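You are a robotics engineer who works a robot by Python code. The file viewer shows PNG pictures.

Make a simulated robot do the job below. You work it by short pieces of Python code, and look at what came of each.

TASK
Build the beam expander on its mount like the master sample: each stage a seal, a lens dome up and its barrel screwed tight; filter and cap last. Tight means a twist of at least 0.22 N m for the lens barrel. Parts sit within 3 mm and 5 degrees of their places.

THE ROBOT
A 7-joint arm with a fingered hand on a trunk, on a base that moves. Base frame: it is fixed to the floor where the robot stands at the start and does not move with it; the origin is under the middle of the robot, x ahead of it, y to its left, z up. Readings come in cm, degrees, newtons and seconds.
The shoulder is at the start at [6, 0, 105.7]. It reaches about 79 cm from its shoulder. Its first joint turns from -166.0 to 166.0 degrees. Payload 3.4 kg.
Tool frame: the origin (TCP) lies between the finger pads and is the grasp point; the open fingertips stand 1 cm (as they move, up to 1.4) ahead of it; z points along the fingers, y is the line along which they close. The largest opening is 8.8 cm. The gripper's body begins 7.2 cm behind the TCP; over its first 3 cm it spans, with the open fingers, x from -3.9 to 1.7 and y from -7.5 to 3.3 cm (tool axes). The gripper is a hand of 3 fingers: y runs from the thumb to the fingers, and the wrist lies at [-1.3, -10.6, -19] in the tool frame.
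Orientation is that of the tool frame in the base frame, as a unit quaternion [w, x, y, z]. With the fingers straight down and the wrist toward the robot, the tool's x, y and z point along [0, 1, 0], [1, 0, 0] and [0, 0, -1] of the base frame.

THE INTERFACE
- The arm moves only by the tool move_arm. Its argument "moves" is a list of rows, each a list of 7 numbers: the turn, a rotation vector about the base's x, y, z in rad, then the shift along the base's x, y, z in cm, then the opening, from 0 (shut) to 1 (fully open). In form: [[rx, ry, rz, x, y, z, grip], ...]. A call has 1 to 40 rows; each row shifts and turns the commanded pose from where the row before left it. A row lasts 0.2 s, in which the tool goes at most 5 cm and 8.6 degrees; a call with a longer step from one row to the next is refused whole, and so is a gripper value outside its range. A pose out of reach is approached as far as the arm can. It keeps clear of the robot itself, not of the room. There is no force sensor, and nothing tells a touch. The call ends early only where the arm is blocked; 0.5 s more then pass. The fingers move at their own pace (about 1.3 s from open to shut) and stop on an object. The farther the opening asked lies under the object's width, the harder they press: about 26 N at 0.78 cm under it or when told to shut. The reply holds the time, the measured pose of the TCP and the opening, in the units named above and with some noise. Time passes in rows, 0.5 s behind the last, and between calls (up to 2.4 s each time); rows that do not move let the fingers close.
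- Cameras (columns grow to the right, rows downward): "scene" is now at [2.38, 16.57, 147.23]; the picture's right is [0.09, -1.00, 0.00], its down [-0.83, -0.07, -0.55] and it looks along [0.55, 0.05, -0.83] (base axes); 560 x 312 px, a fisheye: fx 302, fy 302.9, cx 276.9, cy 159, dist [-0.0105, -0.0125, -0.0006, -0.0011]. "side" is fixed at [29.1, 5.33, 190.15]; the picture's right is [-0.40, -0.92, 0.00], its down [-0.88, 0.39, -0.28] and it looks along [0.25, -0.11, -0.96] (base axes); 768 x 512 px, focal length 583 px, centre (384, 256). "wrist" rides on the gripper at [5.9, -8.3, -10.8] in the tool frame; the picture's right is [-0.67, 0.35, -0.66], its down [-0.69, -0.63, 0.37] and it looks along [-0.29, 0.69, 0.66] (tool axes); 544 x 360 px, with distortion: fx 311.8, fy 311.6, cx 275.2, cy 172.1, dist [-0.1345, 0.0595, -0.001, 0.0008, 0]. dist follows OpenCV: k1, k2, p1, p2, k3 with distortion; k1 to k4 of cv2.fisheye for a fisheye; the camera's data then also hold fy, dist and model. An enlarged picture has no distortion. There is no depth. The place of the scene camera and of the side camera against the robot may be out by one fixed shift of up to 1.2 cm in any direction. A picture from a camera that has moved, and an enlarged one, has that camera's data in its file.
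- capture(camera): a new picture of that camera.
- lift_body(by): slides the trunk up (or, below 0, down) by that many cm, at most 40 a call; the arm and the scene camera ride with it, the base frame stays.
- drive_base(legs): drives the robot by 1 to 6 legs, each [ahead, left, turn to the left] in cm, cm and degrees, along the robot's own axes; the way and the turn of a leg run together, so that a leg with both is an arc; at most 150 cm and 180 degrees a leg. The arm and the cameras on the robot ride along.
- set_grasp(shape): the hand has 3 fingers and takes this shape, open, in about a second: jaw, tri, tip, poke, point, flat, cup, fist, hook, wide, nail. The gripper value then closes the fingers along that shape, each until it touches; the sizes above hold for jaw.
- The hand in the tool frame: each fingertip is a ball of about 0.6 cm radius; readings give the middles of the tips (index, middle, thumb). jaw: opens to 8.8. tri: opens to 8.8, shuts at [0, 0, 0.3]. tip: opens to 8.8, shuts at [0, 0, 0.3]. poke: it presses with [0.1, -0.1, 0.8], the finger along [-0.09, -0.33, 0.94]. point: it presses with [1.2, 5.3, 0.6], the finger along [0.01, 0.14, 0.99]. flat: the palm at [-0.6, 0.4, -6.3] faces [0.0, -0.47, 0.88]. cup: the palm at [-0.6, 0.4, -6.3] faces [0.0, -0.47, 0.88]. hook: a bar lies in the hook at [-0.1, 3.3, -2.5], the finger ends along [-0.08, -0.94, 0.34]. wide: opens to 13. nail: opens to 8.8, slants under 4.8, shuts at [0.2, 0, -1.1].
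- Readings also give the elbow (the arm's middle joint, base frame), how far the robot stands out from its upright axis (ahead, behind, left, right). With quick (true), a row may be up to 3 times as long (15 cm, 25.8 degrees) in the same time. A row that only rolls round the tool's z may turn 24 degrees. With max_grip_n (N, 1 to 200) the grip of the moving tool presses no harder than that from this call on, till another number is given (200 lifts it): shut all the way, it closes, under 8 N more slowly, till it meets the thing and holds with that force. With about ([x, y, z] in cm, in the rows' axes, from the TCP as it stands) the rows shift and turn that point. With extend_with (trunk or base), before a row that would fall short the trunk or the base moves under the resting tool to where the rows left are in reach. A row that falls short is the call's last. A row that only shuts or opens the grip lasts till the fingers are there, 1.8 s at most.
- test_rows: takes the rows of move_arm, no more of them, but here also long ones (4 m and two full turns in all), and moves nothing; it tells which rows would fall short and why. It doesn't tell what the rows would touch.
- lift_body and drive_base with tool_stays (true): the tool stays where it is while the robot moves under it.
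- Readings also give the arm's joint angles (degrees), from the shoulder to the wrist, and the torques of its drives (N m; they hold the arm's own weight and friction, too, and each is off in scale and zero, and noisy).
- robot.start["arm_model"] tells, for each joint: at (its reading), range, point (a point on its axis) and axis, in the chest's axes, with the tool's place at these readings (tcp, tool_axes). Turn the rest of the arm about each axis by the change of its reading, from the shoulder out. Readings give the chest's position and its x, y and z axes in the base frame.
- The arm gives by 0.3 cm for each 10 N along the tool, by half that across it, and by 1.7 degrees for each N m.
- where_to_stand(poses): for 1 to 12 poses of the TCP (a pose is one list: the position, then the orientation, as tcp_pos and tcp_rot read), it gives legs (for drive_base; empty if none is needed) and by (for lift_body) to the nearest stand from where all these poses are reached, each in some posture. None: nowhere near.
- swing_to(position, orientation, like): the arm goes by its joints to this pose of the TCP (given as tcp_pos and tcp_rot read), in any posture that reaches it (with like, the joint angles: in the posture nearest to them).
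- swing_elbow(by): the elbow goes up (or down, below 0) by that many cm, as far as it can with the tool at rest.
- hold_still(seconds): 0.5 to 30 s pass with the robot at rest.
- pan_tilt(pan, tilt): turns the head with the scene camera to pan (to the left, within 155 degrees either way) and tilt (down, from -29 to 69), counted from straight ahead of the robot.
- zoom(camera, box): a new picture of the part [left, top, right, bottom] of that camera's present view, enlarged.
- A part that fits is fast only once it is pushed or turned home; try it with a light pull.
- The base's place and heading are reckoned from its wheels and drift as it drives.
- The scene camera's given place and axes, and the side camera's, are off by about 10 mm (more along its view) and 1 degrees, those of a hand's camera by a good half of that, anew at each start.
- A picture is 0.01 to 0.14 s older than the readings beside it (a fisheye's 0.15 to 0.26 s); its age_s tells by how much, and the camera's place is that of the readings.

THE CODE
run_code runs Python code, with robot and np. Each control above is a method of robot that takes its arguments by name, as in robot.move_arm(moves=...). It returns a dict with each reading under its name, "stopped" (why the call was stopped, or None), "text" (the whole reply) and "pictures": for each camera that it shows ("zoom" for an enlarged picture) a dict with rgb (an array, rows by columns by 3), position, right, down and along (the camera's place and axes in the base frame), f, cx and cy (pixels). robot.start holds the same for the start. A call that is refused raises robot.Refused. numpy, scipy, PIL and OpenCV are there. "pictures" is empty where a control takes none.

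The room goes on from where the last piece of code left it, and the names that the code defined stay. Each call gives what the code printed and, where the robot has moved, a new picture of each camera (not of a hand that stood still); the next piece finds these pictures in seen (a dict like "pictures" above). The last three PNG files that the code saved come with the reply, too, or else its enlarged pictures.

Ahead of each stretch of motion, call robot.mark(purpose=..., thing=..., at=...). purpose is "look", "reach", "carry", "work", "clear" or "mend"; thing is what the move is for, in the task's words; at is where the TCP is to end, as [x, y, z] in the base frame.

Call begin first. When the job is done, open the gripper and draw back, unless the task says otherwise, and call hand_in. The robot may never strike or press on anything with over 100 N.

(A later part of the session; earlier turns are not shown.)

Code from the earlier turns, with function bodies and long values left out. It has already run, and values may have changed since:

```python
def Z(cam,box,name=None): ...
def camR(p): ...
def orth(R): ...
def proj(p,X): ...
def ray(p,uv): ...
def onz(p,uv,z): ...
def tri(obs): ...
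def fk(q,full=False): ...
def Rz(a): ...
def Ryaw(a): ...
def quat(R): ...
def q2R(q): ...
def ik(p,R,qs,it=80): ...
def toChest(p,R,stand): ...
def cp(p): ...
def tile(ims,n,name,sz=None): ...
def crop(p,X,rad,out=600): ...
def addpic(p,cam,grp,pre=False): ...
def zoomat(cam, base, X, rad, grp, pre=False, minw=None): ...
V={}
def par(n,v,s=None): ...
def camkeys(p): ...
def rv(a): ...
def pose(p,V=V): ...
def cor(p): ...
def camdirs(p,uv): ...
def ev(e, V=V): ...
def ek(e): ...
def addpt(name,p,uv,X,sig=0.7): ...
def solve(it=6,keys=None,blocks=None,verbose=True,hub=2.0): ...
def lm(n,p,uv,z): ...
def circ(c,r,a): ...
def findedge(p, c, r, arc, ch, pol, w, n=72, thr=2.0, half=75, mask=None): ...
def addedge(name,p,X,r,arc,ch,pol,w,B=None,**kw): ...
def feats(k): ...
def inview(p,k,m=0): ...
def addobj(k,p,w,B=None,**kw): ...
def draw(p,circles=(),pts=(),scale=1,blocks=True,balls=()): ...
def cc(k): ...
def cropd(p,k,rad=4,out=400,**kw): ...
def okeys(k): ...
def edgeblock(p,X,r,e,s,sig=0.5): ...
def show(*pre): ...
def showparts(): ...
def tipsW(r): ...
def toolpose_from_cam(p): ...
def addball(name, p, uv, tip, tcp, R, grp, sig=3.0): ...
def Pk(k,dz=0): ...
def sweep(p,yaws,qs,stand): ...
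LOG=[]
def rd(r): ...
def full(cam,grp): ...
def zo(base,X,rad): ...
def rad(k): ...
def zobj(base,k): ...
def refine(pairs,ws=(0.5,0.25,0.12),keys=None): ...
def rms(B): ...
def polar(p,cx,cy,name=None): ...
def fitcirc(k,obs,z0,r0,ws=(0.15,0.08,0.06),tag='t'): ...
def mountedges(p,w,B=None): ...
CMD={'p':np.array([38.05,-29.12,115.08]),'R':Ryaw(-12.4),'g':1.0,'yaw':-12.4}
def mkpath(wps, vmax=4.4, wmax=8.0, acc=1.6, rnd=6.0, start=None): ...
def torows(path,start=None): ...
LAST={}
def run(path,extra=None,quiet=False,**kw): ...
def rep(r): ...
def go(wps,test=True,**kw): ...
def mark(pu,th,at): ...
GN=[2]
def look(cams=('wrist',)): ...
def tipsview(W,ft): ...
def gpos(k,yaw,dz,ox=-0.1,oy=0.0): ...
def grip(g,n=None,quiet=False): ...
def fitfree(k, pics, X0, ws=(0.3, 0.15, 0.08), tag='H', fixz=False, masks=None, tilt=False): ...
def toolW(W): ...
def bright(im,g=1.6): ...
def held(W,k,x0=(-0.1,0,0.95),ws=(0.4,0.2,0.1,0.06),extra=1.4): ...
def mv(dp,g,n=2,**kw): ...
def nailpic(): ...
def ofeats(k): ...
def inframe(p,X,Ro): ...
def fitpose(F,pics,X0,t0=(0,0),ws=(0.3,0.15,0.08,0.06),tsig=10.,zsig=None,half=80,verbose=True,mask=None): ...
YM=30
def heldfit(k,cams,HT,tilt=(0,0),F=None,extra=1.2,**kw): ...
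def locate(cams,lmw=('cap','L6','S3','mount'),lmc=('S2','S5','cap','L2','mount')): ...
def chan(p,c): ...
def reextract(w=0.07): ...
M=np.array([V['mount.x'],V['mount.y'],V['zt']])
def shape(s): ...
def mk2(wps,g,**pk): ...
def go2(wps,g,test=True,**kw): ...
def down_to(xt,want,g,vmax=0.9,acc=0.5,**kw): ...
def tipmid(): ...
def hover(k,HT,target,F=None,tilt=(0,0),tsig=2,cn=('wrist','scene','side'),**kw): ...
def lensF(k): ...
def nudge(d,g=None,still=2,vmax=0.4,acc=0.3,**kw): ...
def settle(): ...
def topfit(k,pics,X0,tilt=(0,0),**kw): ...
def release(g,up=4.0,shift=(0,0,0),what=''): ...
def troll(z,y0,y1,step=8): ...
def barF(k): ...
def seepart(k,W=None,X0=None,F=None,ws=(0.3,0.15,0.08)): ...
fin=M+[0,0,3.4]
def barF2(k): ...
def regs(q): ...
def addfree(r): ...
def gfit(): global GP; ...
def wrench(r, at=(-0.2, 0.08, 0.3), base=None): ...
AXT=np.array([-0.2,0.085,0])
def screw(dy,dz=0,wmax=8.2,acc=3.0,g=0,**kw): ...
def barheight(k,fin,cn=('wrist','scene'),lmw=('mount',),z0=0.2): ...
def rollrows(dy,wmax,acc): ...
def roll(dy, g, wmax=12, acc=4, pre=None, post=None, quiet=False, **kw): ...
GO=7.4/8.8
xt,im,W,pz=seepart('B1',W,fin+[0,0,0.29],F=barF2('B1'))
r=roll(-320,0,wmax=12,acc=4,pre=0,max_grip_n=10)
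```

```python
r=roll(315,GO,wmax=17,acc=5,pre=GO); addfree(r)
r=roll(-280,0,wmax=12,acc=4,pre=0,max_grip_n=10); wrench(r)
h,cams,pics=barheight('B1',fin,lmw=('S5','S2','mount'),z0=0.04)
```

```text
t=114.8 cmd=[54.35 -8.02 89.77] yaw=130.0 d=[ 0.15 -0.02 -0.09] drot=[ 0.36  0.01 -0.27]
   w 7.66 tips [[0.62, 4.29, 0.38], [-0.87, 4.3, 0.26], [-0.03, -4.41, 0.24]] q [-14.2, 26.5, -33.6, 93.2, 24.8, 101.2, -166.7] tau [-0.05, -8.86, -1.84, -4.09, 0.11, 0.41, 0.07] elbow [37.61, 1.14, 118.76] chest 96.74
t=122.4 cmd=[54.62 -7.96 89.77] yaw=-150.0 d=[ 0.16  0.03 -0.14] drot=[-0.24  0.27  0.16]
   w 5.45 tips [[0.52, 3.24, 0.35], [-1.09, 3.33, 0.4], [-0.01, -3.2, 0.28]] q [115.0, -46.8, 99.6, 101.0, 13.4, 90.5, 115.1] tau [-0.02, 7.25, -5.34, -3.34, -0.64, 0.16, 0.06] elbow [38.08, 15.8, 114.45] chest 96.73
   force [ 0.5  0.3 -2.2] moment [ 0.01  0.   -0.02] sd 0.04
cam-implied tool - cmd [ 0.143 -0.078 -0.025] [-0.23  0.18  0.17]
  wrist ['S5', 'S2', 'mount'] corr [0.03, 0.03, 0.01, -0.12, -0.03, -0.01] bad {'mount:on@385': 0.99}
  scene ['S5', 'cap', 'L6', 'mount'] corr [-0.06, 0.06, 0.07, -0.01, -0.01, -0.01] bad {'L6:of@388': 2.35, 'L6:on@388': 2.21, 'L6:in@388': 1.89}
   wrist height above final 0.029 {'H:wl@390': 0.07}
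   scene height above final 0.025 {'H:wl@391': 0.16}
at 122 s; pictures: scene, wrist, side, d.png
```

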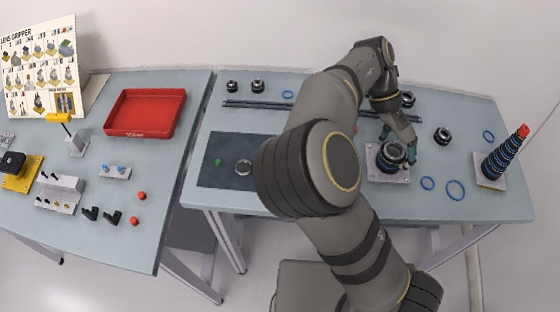

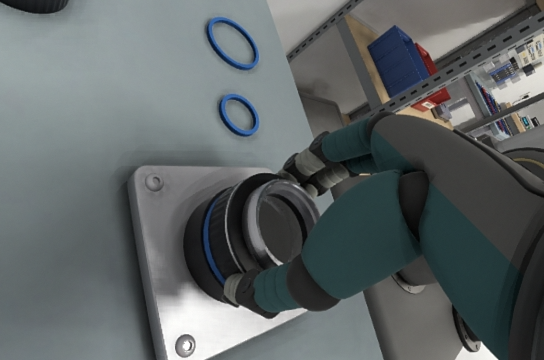

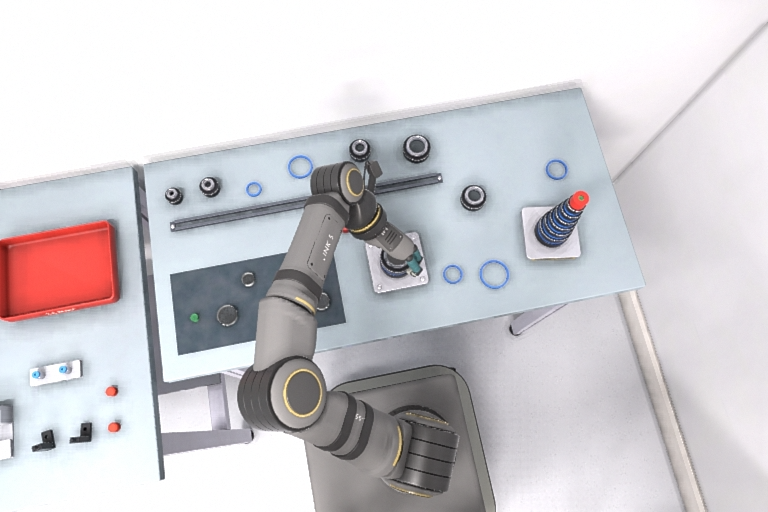

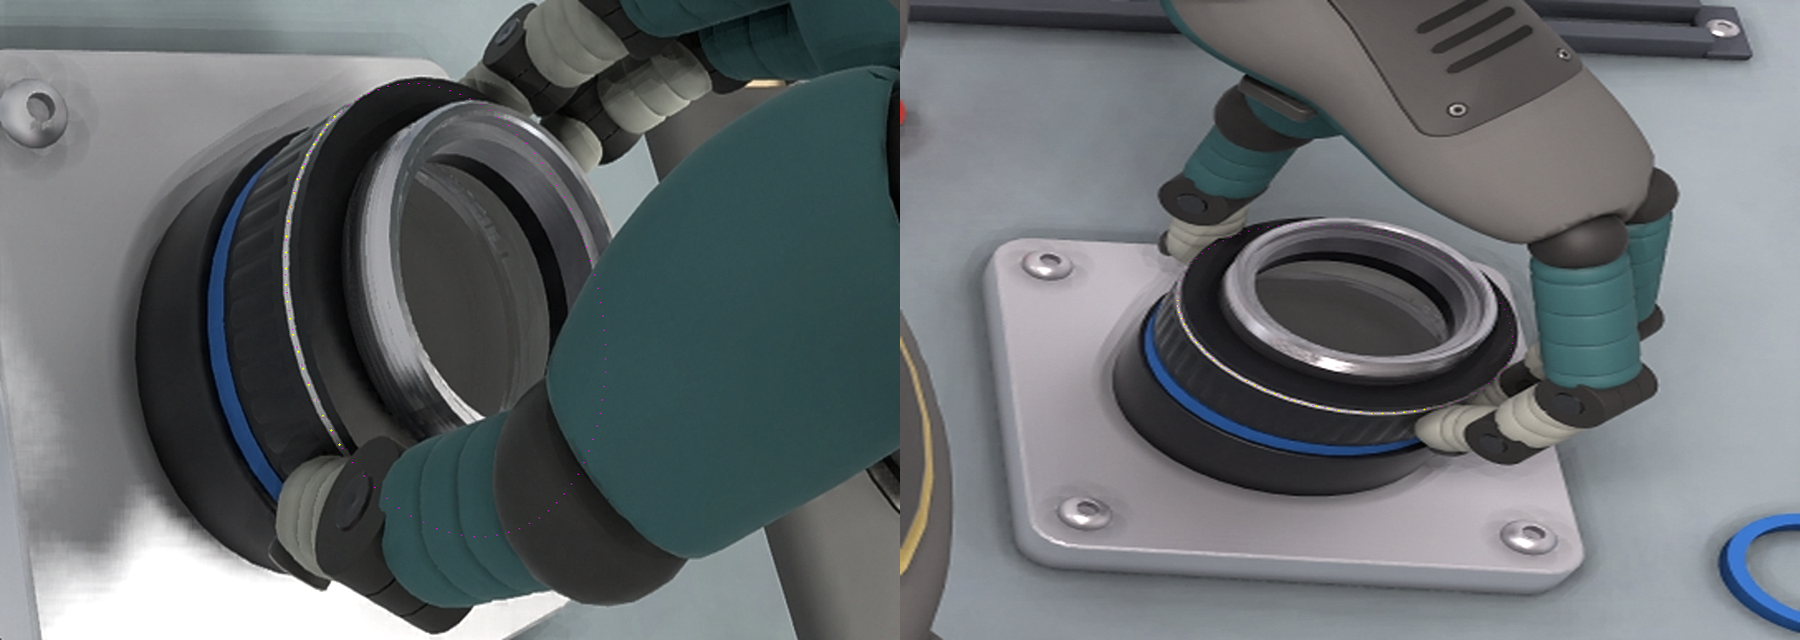

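```python
r=roll(-40,0,wmax=8,acc=4); wrench(r)
h,cams,pics=barheight('B1',fin,lmw=('S5','mount'),z0=0.02)
```

```text
t=124.2 cmd=[54.5  -8.04 89.77] yaw=-190.0 d=[ 0.17 -0.08 -0.09] drot=[0.1  0.24 0.02]
   w 5.47 tips [[0.52, 3.24, 0.35], [-1.02, 3.41, 0.44], [-0.2, -3.18, 0.31]] q [131.0, -53.1, 101.0, 91.2, 29.5, 109.8, 139.8] tau [0.14, 8.3, -5.33, -3.55, -0.33, 0.29, 0.13] elbow [42.78, 12.39, 111.72] chest 96.64
   force [ 0.5 -1.3 -1.9] moment [-0.07  0.03  0.05] sd 0.04
cam-implied tool - cmd [ 0.245 -0.104  0.039] [-0.02  0.2   0.17]
  wrist ['S5', 'mount'] corr [-0.06, 0.01, -0.02, -0.03, -0.08, 0.08] bad {'mount:on@395': 1.1}
  scene ['S5', 'cap', 'L6', 'mount'] corr [0.01, -0.01, 0.0, 0.01, -0.0, -0.03] bad {}
   wrist height above final 0.008 {'H:wl@400': 0.13}
   scene height above final 0.027 {'H:wl@401': 0.07}
at 124 s; pictures: scene, wrist, side, d.png
```

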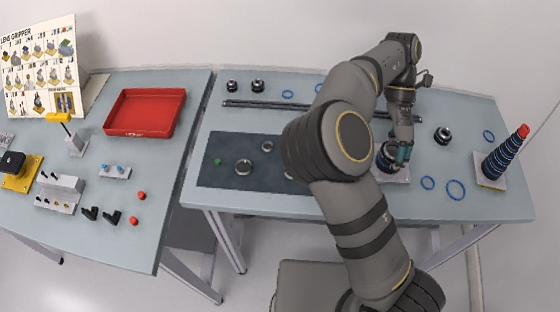

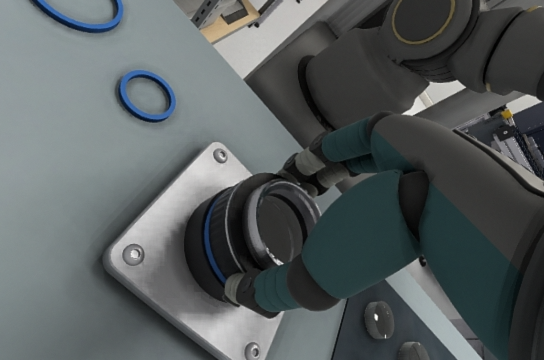

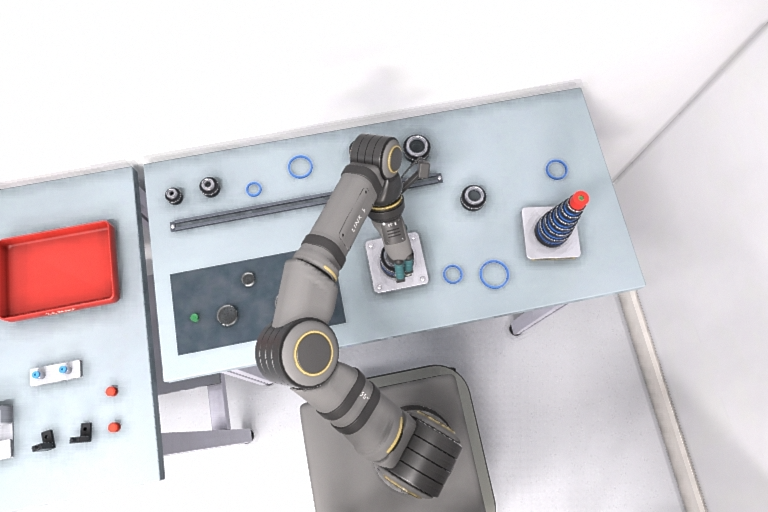

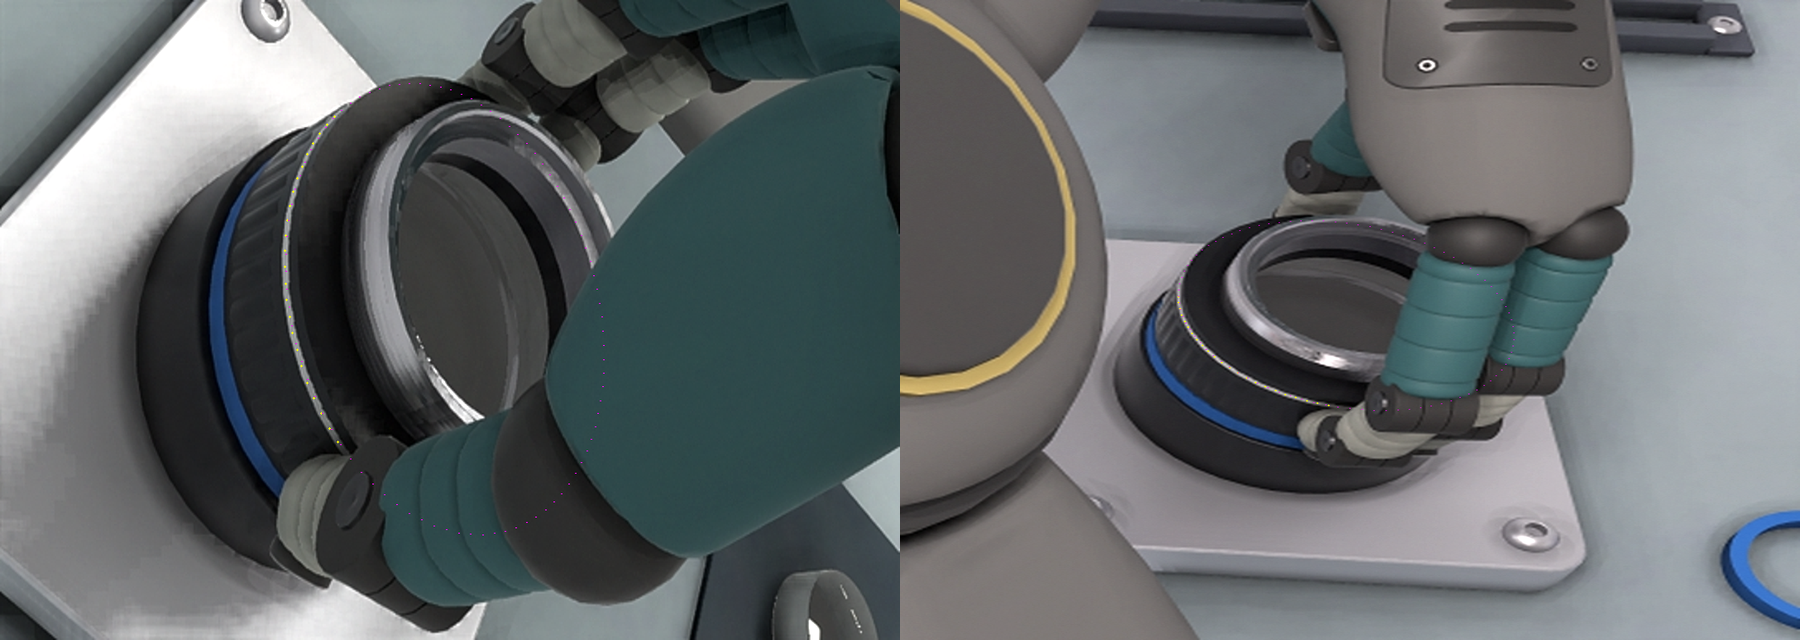

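```python
r=roll(220,GO,wmax=17,acc=5,pre=GO); addfree(r); gfit()
r=roll(-20,0,wmax=6,acc=3,pre=0,max_grip_n=15); w=wrench(r); tot=20
while w[5]<0.33 and tot<140:
    r=roll(-20,0,wmax=6,acc=3); w=wrench(r); tot+=20
    if w[5]>0.33: break
print(tot)
h,cams,pics=barheight('B1',fin,lmw=('S5','cap','L6','mount'),z0=0.0)
```

```text
t=129.8 cmd=[54.27 -7.7  89.77] yaw=30.0 d=[ 0.21 -0.02 -0.1 ] drot=[-0.02 -0.26  0.1 ]
   w 7.61 tips [[0.47, 4.26, 0.34], [-1.0, 4.26, 0.46], [0.02, -4.43, 0.3]] q [-26.3, -11.0, -47.6, 130.8, 36.4, 45.2, -88.1] tau [-0.21, -2.31, 0.34, -4.27, 0.44, -0.09, 0.01] elbow [21.32, -0.56, 123.15] chest 96.66
gravity fit rms [0.2133  0.321   0.1343  0.17    0.0374  0.06215 0.0291 ] 28
t=132.5 cmd=[54.33 -7.64 89.77] yaw=10.0 d=[ 0.2  -0.12 -0.06] drot=[-0.22 -0.26 -0.02]
   w 5.22 tips [[0.5, 3.28, 0.34], [-0.88, 3.3, 0.35], [0.04, -3.18, 0.3]] q [-17.4, -17.9, -34.0, 137.9, 26.5, 30.2, -60.2] tau [0.15, -3.28, 1.2, -4.86, 0.44, -0.45, 0.09] elbow [18.69, -0.07, 122.15] chest 96.66
   force [ 0.3  1.5 -0.7] moment [-0.01 -0.02  0.02] sd 0.04
t=134.1 cmd=[54.4  -7.61 89.77] yaw=-10.0 d=[ 0.17 -0.11 -0.05] drot=[-0.18 -0.15 -0.14]
   w 5.21 tips [[0.56, 3.23, 0.43], [-0.88, 3.3, 0.35], [0.04, -3.18, 0.3]] q [0.0, -20.1, -11.2, 142.1, 12.1, 21.8, -23.9] tau [0.04, -4.03, 0.66, -5.79, 0.31, -0.87, 0.13] elbow [17.68, 3.26, 122.48] chest 96.66
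   force [ 1.   1.  -2.7] moment [-0.04 -0.02  0.02] sd 0.05
t=135.7 cmd=[54.47 -7.61 89.77] yaw=-30.0 d=[ 0.23 -0.12 -0.15] drot=[-0.3  -0.17 -0.25]
   w 5.21 tips [[0.56, 3.23, 0.43], [-1.02, 3.28, 0.28], [0.1, -3.17, 0.27]] q [23.9, -21.9, 18.5, 143.0, -3.4, 21.6, 16.0] tau [-0.19, -2.97, 0.06, -5.4, 0.25, -0.9, 0.17] elbow [18.4, 7.39, 122.04] chest 96.66
   force [ 2.7  0.4 -1.2] moment [-0.05 -0.01  0.03] sd 0.05
t=137.3 cmd=[54.55 -7.63 89.77] yaw=-50.0 d=[ 0.12  0.04 -0.14] drot=[-0.22 -0.08 -0.12]
   w 5.21 tips [[0.46, 3.4, 0.41], [-1.02, 3.28, 0.28], [0.0, -3.19, 0.29]] q [43.6, -24.5, 43.3, 140.1, -12.5, 28.9, 48.5] tau [0.01, -2.0, -1.34, -6.1, -0.03, -0.77, 0.15] elbow [20.56, 10.76, 121.81] chest 96.66
   force [ 1.7 -1.1 -3.9] moment [-0.01  0.    0.05] sd 0.04
t=138.8 cmd=[54.61 -7.68 89.77] yaw=-70.0 d=[ 0.11 -0.07  0.02] drot=[-0.32 -0.17 -0.08]
   w 5.21 tips [[0.46, 3.4, 0.41], [-1.02, 3.28, 0.28], [0.0, -3.19, 0.29]] q [59.0, -25.3, 62.1, 134.0, -15.7, 40.6, 72.3] tau [-0.19, -0.6, -1.94, -6.01, -0.2, -0.68, 0.18] elbow [23.06, 12.44, 120.99] chest 96.66
   force [ 2.2 -1.2 -3.6] moment [-0.01  0.    0.07] sd 0.04
t=140.3 cmd=[54.65 -7.74 89.77] yaw=-90.0 d=[ 0.1   0.07 -0.12] drot=[0.   0.   0.34]
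   w 5.21 tips [[0.52, 3.22, 0.36], [-1.02, 3.28, 0.28], [0.0, -3.19, 0.29]] q [75.5, -25.3, 79.0, 126.2, -14.6, 53.5, 89.2] tau [-0.44, 1.72, -2.96, -5.92, -0.39, -0.74, 0.24] elbow [26.76, 13.13, 120.47] chest 96.66
   force [ 3.3 -0.3 -2.7] moment [0.04 0.   0.1 ] sd 0.04
t=141.7 cmd=[54.66 -7.81 89.77] yaw=-110.0 d=[ 0.17  0.01 -0.12] drot=[-0.34  0.06  0.08]
   w 5.19 tips [[0.6, 3.23, 0.47], [-1.02, 3.28, 0.28], [0.01, -3.18, 0.36]] q [92.8, -30.6, 93.1, 117.4, -7.0, 65.9, 100.0] tau [0.23, 3.53, -3.5, -5.78, -0.31, -0.62, 0.29] elbow [30.12, 14.53, 119.31] chest 96.66
   force [ 3.5 -1.6 -2.3] moment [ 0.01 -0.01  0.19] sd 0.04
140
cam-implied tool - cmd [ 0.071 -0.076 -0.154] [-0.25 -0.1   0.09]
  wrist ['S5', 'mount'] corr [0.03, 0.01, 0.02, -0.0, -0.03, 0.01] bad {}
  scene ['S5', 'cap', 'L6', 'mount'] corr [0.0, -0.01, 0.0, 0.0, 0.01, -0.01] bad {}
   wrist height above final -0.037 {'H:wl@410': 0.09}
   scene height above final -0.021 {'H:wl@411': 0.04}
at 142 s; pictures: scene, wrist, side, d.png
```

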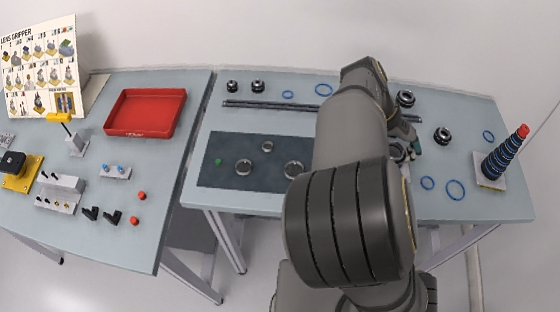

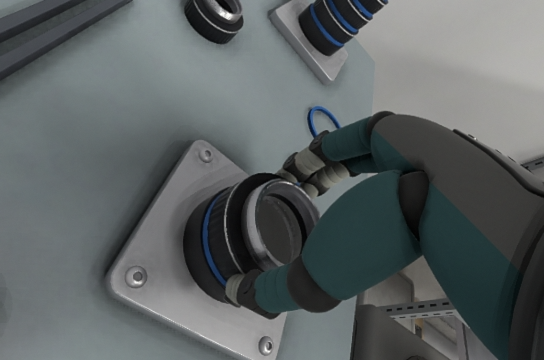

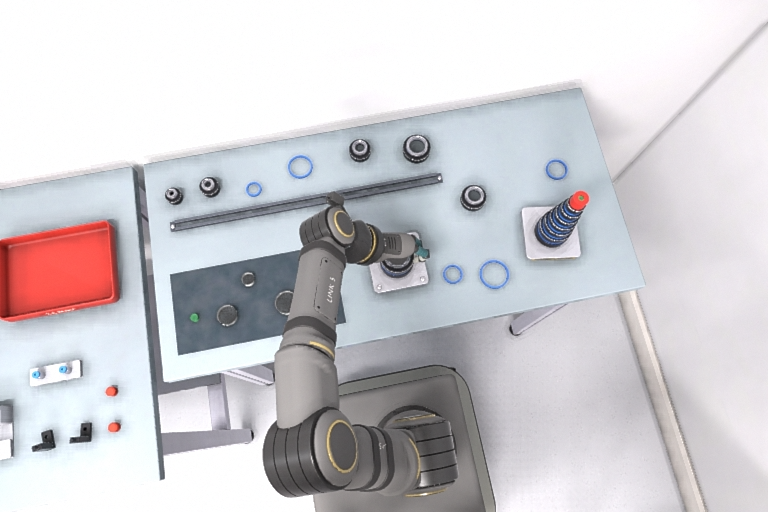

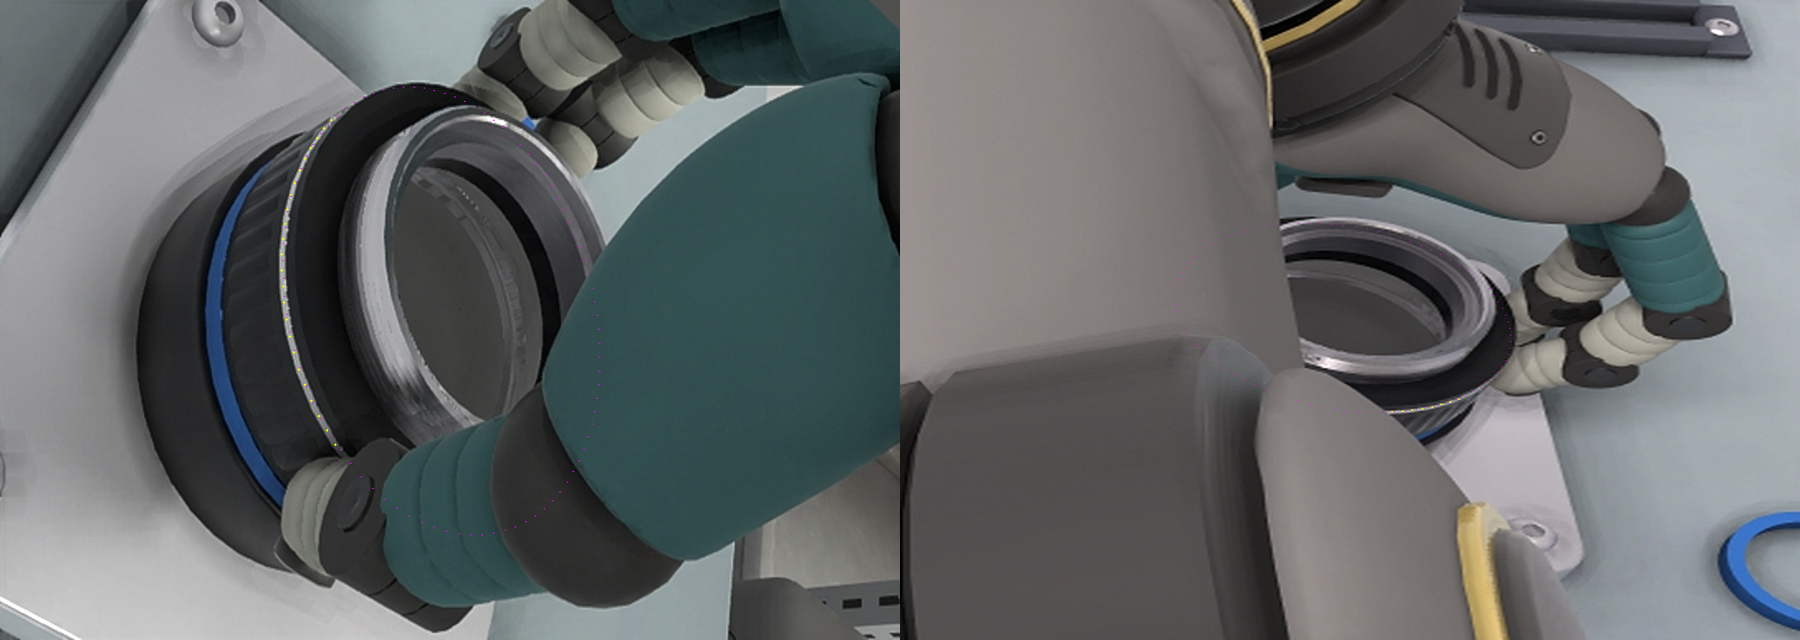

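```python
for i in range(4):
    r=roll(-18,0,wmax=6,acc=3); w=wrench(r); tot+=18
    if w[5]>0.34: break
print(tot)
h,cams,pics=barheight('B1',fin,lmw=('S5','S2','mount'),z0=-0.03,cn=('wrist',))
```

```text
t=143.3 cmd=[54.66 -7.88 89.77] yaw=-128.0 d=[ 0.24  0.02 -0.1 ] drot=[-0.36  0.37  0.3 ]
   w 5.06 tips [[0.54, 3.37, 0.37], [-1.01, 3.27, 0.36], [0.01, -3.18, 0.36]] q [104.5, -37.1, 99.1, 109.5, 1.3, 77.0, 107.3] tau [0.43, 5.74, -4.58, -3.94, -0.52, -0.17, 0.34] elbow [33.76, 15.07, 117.2] chest 96.81
   force [ 2.1  0.1 -0.7] moment [-0.01  0.    0.27] sd 0.04
t=144.6 cmd=[54.63 -7.94 89.77] yaw=-146.0 d=[ 0.04  0.01 -0.09] drot=[-0.25  0.26  0.21]
   w 5.05 tips [[0.54, 3.37, 0.37], [-1.01, 3.27, 0.36], [-0.27, -3.23, 0.28]] q [113.9, -42.9, 101.7, 102.5, 9.3, 87.6, 115.5] tau [1.12, 6.11, -4.64, -3.41, -0.28, 0.06, 0.42] elbow [36.92, 15.44, 115.39] chest 96.81
   force [ 1.6 -0.3  0.9] moment [-0.05 -0.01  0.42] sd 0.04
176
cam-implied tool - cmd [ 0.184 -0.064 -0.12 ] [-0.2   0.13  0.17]
Traceback (most recent call last):
  File "code68", line 6, in <module>
    h,cams,pics=barheight('B1',fin,lmw=('S5','S2','mount'),z0=-0.03,cn=('wrist',))
                ~~~~~~~~~^^^^^^^^^^^^^^^^^^^^^^^^^^^^^^^^^^^^^^^^^^^^^^^^^^^^^^^^^
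  File "code60", line 41, in barheight
    cams=look(cn); locate(cams,lmw=lmw,lmc=('S5','cap','L6','mount'))
                   ~~~~~~^^^^^^^^^^^^^^^^^^^^^^^^^^^^^^^^^^^^^^^^^^^^
  File "code41", line 5, in locate
    if c['cam']=='side': continue
       ~^^^^^^^
TypeError: string indices must be integers, not 'str'
at 145 s; pictures: scene, wrist, side
```

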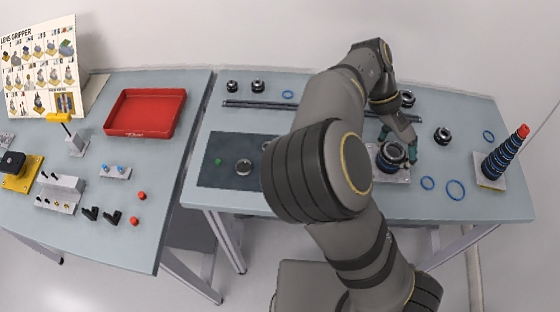

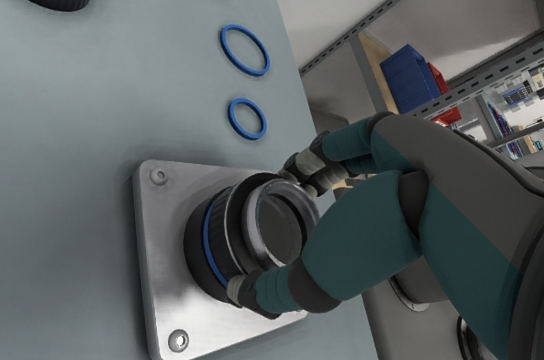

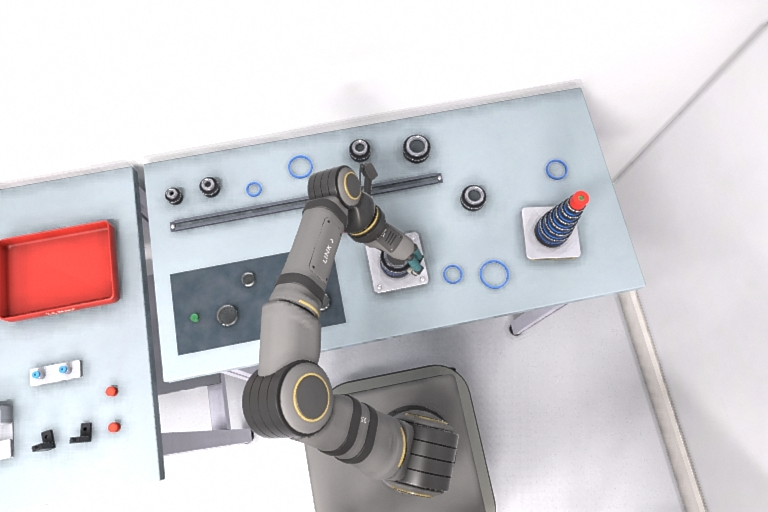

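```python
def look(cams=('wrist',)):
    g=GN[0]; GN[0]+=1; out=[]
    for c in cams:
        p=full(c,c[0]+str(g) if c!='side' else 'side'); p['cmd']=dict(CMD); out.append(p)
    return out[0] if cams==('wrist',) and not LISTY[0] else out
LISTY=[False]
def looks(cn):
    LISTY[0]=True
    try: return look(tuple(cn))
    finally: LISTY[0]=False
LMS={'S3','S4','S5','S6','L2','L3','L4','L5','L6','cap','mount','B2','B3','B4','S2','F','B5','B6'}
def barheight(k,fin,cn=('wrist','scene'),lmw=('mount',),z0=0.2):
    cams=looks(cn); locate(cams,lmw=[a for a in lmw if a in LMS],lmc=[a for a in('S5','cap','B3','mount') if a in LMS])
    pics=[zo(c,fin+[0,0,1.2],rad(k)+1.2) for c in cams]; out=[]
    for p in pics:
        V['H.z']=fin[2]+z0
        for w in (0.25,0.1,0.05):
            B={}; addedge('H:wl',p,['mount.x','mount.y',['H.z',k+'.hw']],k+'.r','near','lum',0,w,B=B,half=65)
            if B: solve(3,keys=['H.z'],blocks=B,verbose=False,hub=1.0)
        out.append(round(V['H.z']-fin[2],3)); print('  ',p['cam'],'height above final',out[-1],rms(B))
    tile([bright(draw(p,scale=2),1.2) for p in pics],2,'d.png',(900,640)); return out,cams,pics
h,cams,pics=barheight('B1',fin,lmw=('S5','S2','mount'),z0=-0.03)
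def leave(g,wps,**kw):
    # open, then flow away along the waypoints
    pk={k:kw.pop(k) for k in('vmax','wmax','acc','rnd') if k in kw}
    path=[np.r_[CMD['p'],CMD['yaw'],g]]+mk2(wps,g,**pk)
    t=robot.test_rows(moves=torows(path)[:40])['text']
    if not t.startswith('every row is in reach'): print(t); raise RuntimeError('not in reach')
    return run(path,**kw)
gs=gpos('S2',-65,-0.45,ox=0.02,oy=-0.06)
mark('clear','first barrel',CMD['p']+[0,0,4]); r=grip(GO,quiet=True)
mark('reach','second seal',gs)
r=go2([(CMD['p']+[0,0,5.5],-143),((gs[0],gs[1],94.5),-65),(gs+[0,0,3.2],-65)],GO,rnd=4); addfree(r)
shape('nail')
xt,im,W,pz=seepart('S2'); tile([bright(im)],1,'e.png')
```

```text
wrist ['S5', 'S2', 'mount'] corr [-0.03, 0.06, 0.05, -0.1, -0.02, 0.08] bad {'mount:on@417': 0.92}
  scene ['S5', 'cap', 'B3', 'mount'] corr [0.18, 0.16, -0.34, -0.4, 0.22, 0.15] bad {'cap:on@419': 2.78, 'B3:wl@420': 0.93, 'mount:on@421': 1.87}
   wrist height above final -0.032 {'H:wl@422': 0.08}
   scene height above final -0.143 {'H:wl@423': 0.13}
t=149.4 cmd=[ 45.62 -23.51  87.86] yaw=-65.0 d=[ 0.2  -0.13 -0.12] drot=[ 0.07 -0.34 -0.4 ]
   w 7.54 tips [[0.44, 4.29, 0.37], [-1.04, 4.31, 0.28], [0.05, -4.4, 0.33]] q [60.9, -15.5, 25.8, 141.3, -15.0, 17.9, 32.0] tau [-0.33, -3.43, -0.98, -4.44, 0.09, -0.44, 0.04] elbow [23.65, 6.57, 122.71] chest 96.73
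  fit [ 45.607 -23.261  85.148  -0.     -0.   ] {'wrof': (48, 0.3), 'wron': (52, 0.47), 'wrif': (52, 0.31), 'wrin': (51, 0.32)}
S2 seen-model [-0.    0.19  0.04] in tool [-0.109 -0.274  2.694]
at 152 s; pictures: scene, wrist, side, d.png, e.png
```

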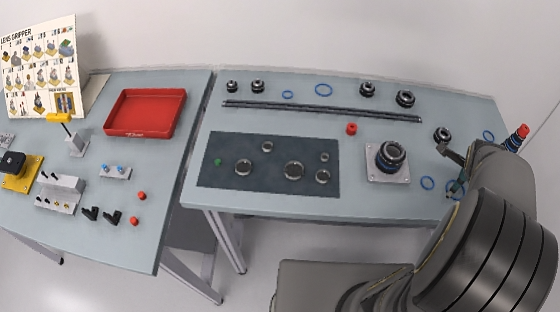

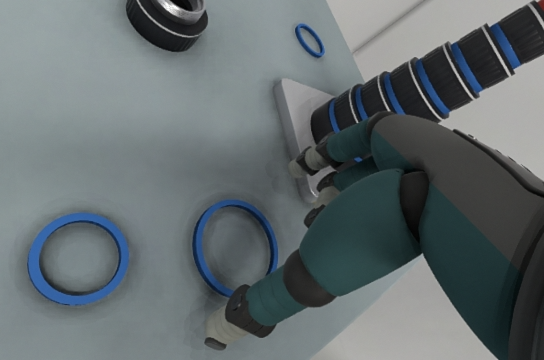

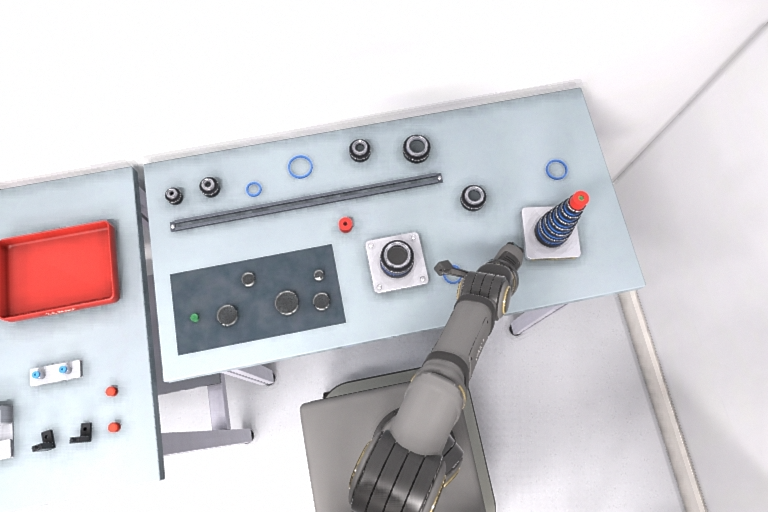

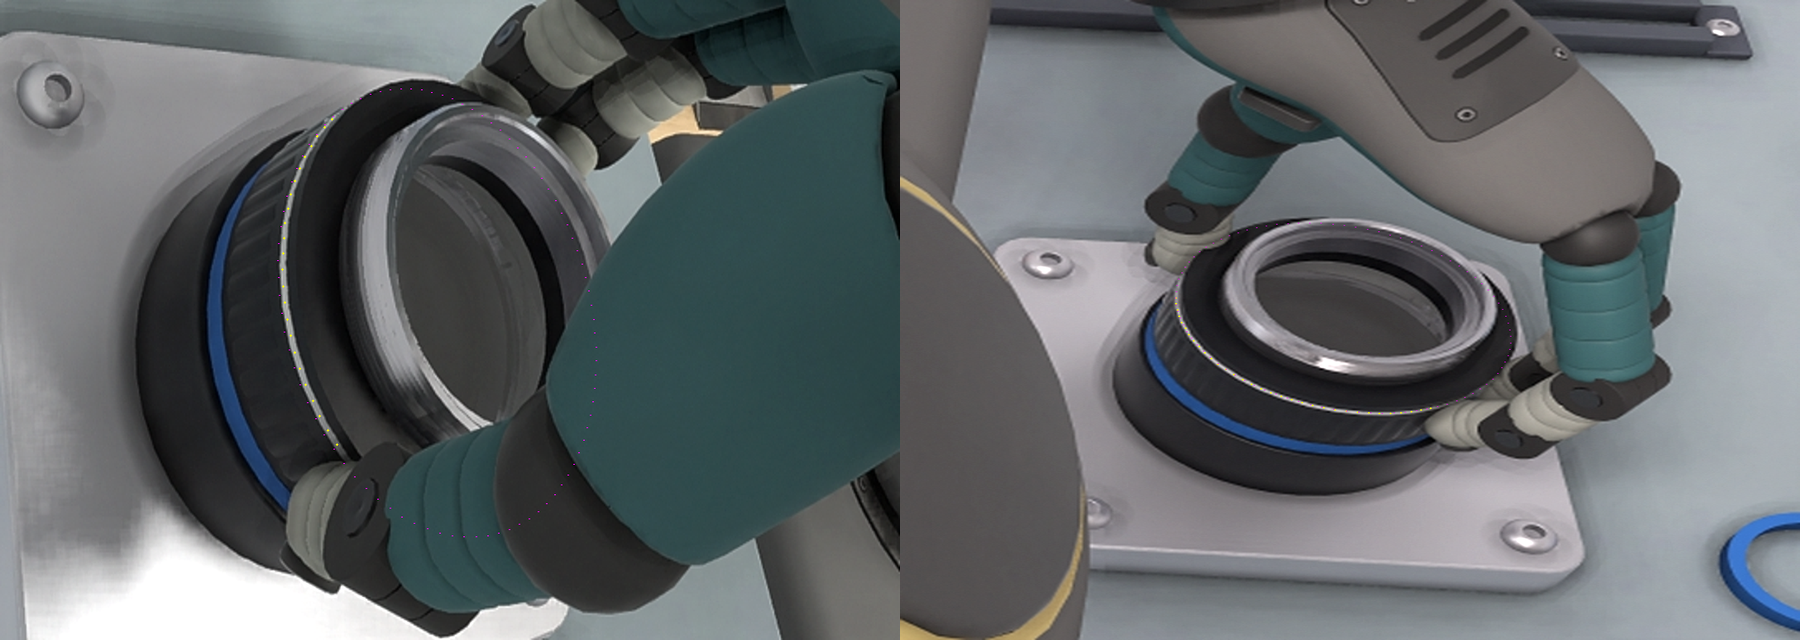

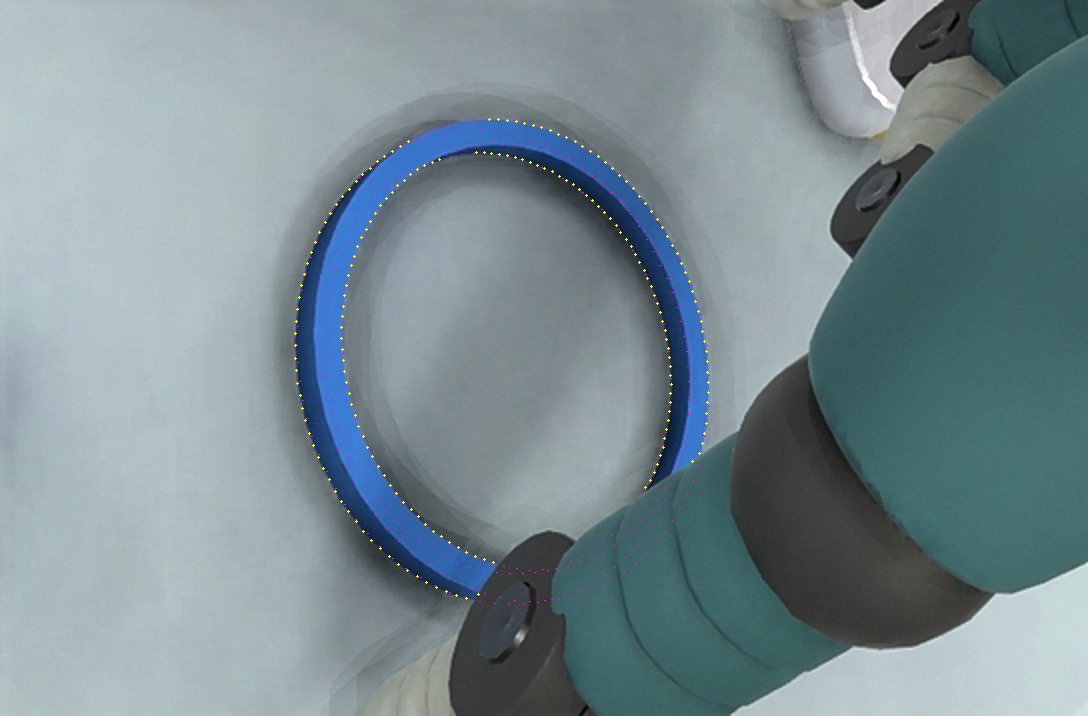

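```python
def locate(cams,lmw=('cap','L6','S3','mount'),lmc=('S2','S5','cap','L6','B4','mount')):
    for c in cams:
        if c['cam']=='side': continue
        ps=[(k,zobj(c,k)) for k in (lmw if c['cam']=='wrist' else lmc) if k in LMS and inview(c,k,4)]
        ks=[n for n in camkeys(c) if n.startswith(c['grp']+'.')]
        for w in ((0.3,0.18,0.1) if c['cam']=='wrist' else (0.15,0.1)):
            B={}
            for k,p in ps: addobj(k,p,w,B=B)
            solve(4,keys=ks,blocks=B,verbose=False,hub=1.0)
            rr=rms(B); lim=4 if w>0.2 else (1.5 if w>0.12 else 0.95)
            B={key:b for (key,b),v in zip(B.items(),rr.values()) if v<lim}
            solve(4,keys=ks,blocks=B,verbose=False,hub=1.0)
        c['lm']=ps; print(' ',c['cam'],sorted({n.split(':')[0] for n,i in B}),len(B),'corr',[round(float(V[n]),2) for n in ks])
def pickseal(k,xt,g,dz,x0=0.0):
    r=down_to(xt,(x0,-0.06,dz),g,vmax=0.9,acc=0.45)
    r=grip(0,5); wrench(r)
    mark('carry',NAME[k],M+[0,0,SH[int(k[1])]])
    r=go2([(CMD['p']+[0,0,1.6],CMD['yaw'])],0,vmax=0.8,acc=0.5,test=False)
    W=look(); t,R=toolW(W); X0=t+R@np.array([0.05,-0.06,dz+0.25]); pz=zo(W,X0+[0,0,0.3],rad(k)+1.2)
    x,ims=fitpose(ofeats(k),[pz],X0,(0,0),ws=(0.4,0.25,0.15,0.08,0.06)); ht=R.T@(x[:3]-t); tl=R.T@np.r_[x[3:],0]
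    print('held in tool',ht.round(3),'tilt',tl.round(1),'height',round(x[2]-V['zt'],2)); tile([bright(ims[0])],1,'d.png'); return ht,tl
ORD=['','first','second','third','fourth','fifth','sixth']
NAME={f'{a}{i}':f'{ORD[i]} {n}' for a,n in (('S','seal'),('L','lens'),('B','barrel')) for i in range(1,7)}; NAME.update(F='filter',cap='cap')
SH={1:3.0,2:3.365+1.8}   # shoulder heights above the table
LMS.discard('S2')
HT,HTILT=pickseal('S2',xt,0.645,-0.5)
```

```text
t=155.1 cmd=[ 45.43 -23.37  84.67] yaw=-65.0 d=[ 0.25 -0.06  0.45] drot=[-0.26 -0.41 -0.4 ]
   w 5.6 tips [[0.01, 3.43, -0.59], [-0.79, -0.3, -3.99], [-0.01, -3.55, -0.7]] q [70.3, -12.0, 35.7, 143.6, -24.4, 11.7, 42.5] tau [-0.22, 2.49, -0.6, 1.04, 0.04, 0.99, -0.11] elbow [25.2, 5.23, 123.09] chest 96.84
t=155.9 cmd=[ 45.43 -23.37  84.67] yaw=-65.0 d=[ 0.15 -0.12  0.07] drot=[ 0.02 -0.11 -0.29]
   w 4.86 tips [[0.06, 2.97, -1.1], [-0.78, -0.25, -4.12], [0.01, -3.05, -1.11]] q [71.1, -11.7, 36.5, 144.0, -25.3, 11.3, 43.3] tau [0.65, -2.15, -0.56, -2.75, -0.1, -0.22, 0.04] elbow [25.22, 5.43, 122.72] chest 96.77
   force [0.1 0.4 3.6] moment [-0.06  0.01  0.  ] sd 0.04
t=157.3 cmd=[ 45.43 -23.37  86.27] yaw=-65.0 d=[ 0.18  0.05 -0.12] drot=[ 0.02 -0.11 -0.29]
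   w 4.57 tips [[-0.04, 3.09, -0.95], [-0.76, -0.35, -4.64], [0.14, -2.75, -1.21]] q [64.1, -14.0, 29.3, 143.1, -19.0, 14.6, 36.5] tau [0.45, -2.95, -0.78, -4.73, -0.06, -0.34, 0.06] elbow [24.42, 6.06, 122.96] chest 96.78
  fit [ 4.5709e+01 -2.3669e+01  8.6409e+01  3.8000e-02 -7.0000e-01] {'wrof': (50, 0.61), 'wron': (46, 0.67), 'wrif': (60, 0.36), 'wrin': (47, 0.53)}
held in tool [-0.018  0.178 -0.214] tilt [-0.3  0.7 -0. ] height 1.3
at 157 s; pictures: scene, wrist, side, d.png
```

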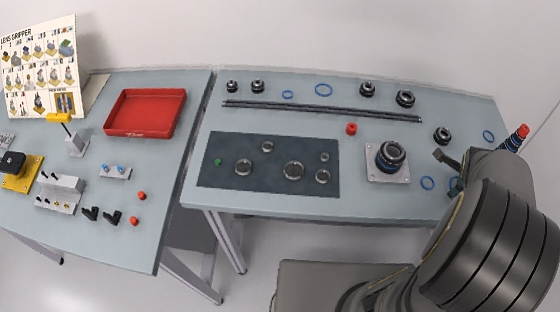

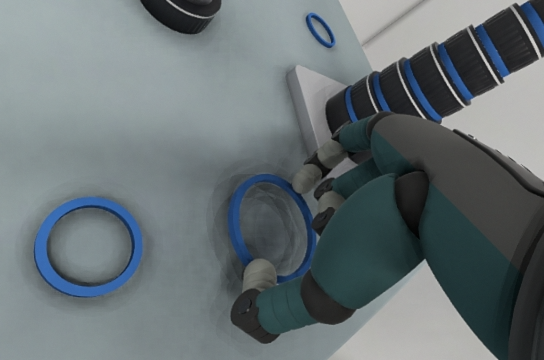

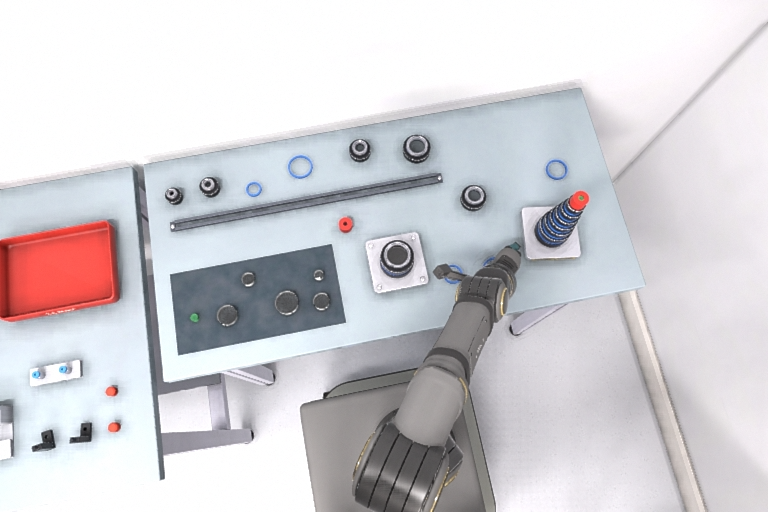

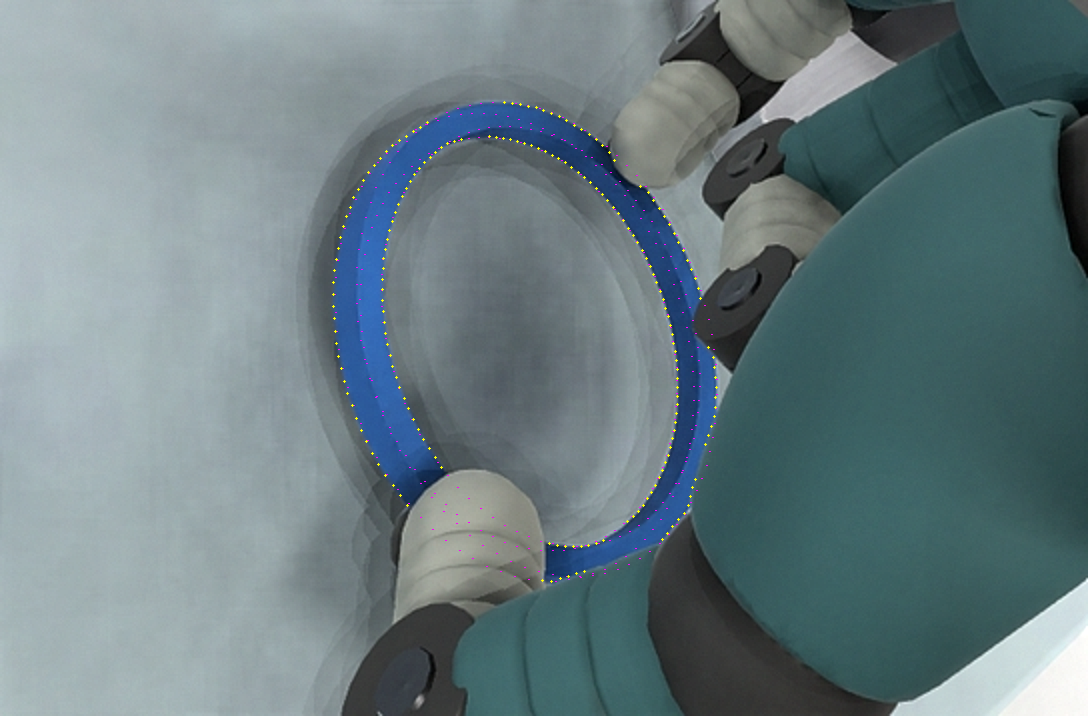

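```python
def hover(k,HT,target,F=None,tilt=(0,0),tsig=2,cn=('wrist','scene','side'),ws=(0.25,0.12,0.07,0.05),**kw):
    cams=looks(cn); locate(cams,**kw)
    x,ims,pics=heldfit(k,cams,HT,tilt,F=F,tsig=tsig,ws=ws)
    t,R=toolW(cams[0]); print('offset',(x[:3]-target).round(3),'tilt',x[3:].round(2),'in tool',(R.T@(x[:3]-t)).round(3))
    tile([bright(i,1.2) for i in ims],3,'d.png',(660,470)); return x,cams,pics
DOFF=np.array([0.14,-0.03,0.05])
def carry(HT,target,above,yaw,clear,g=0,via=None,**kw):
    hov=target+[0,0,above]-Ryaw(yaw)@HT-DOFF; z=hov[2]+clear
    y0=CMD['yaw']; wps=[((CMD['p'][0],CMD['p'][1],z),y0+(yaw-y0)*0.08)]+(via or [])+[((hov[0],hov[1],z),yaw),(hov,yaw)]
    r=go2(wps,g,vmax=4.0,acc=1.3,rnd=4,**kw); return settle()
tg=M+[0,0,SH[2]]
r=carry(HT,tg,0.8+0.55,YM,2.2); addfree(r)
x,cams,pics=hover('S2',HT,tg,tsig=10)
```

```text
t=160.9 cmd=[54.29 -7.91 91.36] yaw=30.0 d=[ 0.03 -0.03 -0.03] drot=[ 0.18 -0.37  0.16]
   w 4.55 tips [[-0.04, 3.09, -0.95], [-0.76, -0.23, -4.81], [0.08, -2.84, -1.08]] q [-9.5, -10.2, -32.1, 129.0, 38.2, 49.5, -88.0] tau [0.49, -3.51, 0.01, -4.29, 0.45, -0.08, 0.01] elbow [21.53, 0.72, 122.75] chest 96.78
t=161.4 cmd=[54.29 -7.91 91.36] yaw=30.0 d=[ 0.02 -0.05 -0.02] drot=[ 0.24 -0.27 -0.  ]
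   w 4.55 tips [[-0.04, 3.09, -0.95], [-0.76, -0.23, -4.81], [0.08, -2.84, -1.08]] q [-9.5, -10.2, -32.0, 129.0, 38.2, 49.4, -88.0] tau [0.17, -3.94, 0.3, -4.75, 0.36, 0.01, 0.05] elbow [21.53, 0.72, 122.75] chest 96.78
  wrist ['L6', 'S3', 'cap', 'mount'] 10 corr [0.05, 0.04, 0.07, 0.02, -0.05, -0.05]
  scene ['B4', 'L6', 'S5', 'cap', 'mount'] 12 corr [-0.01, 0.01, -0.0, -0.0, -0.0, -0.01]
  fit [54.474 -7.795 91.58   2.06   1.813] {'wrof': (57, 0.43), 'wron': (45, 0.85), 'wrif': (60, 0.7), 'wrin': (47, 0.88), 'scof': (48, 0.37), 'scon': (57, 1.02), 'scif': (60, 0.43), 'scin': (57, 0.37), 'sion': (51, 1.53), 'siif': (9, 0.86), 'siin': (52, 1.92)}
offset [-0.117  0.073  1.306] tilt [2.06 1.81] in tool [ 0.159  0.169 -0.23 ]
at 161 s; pictures: scene, wrist, side, d.png
```

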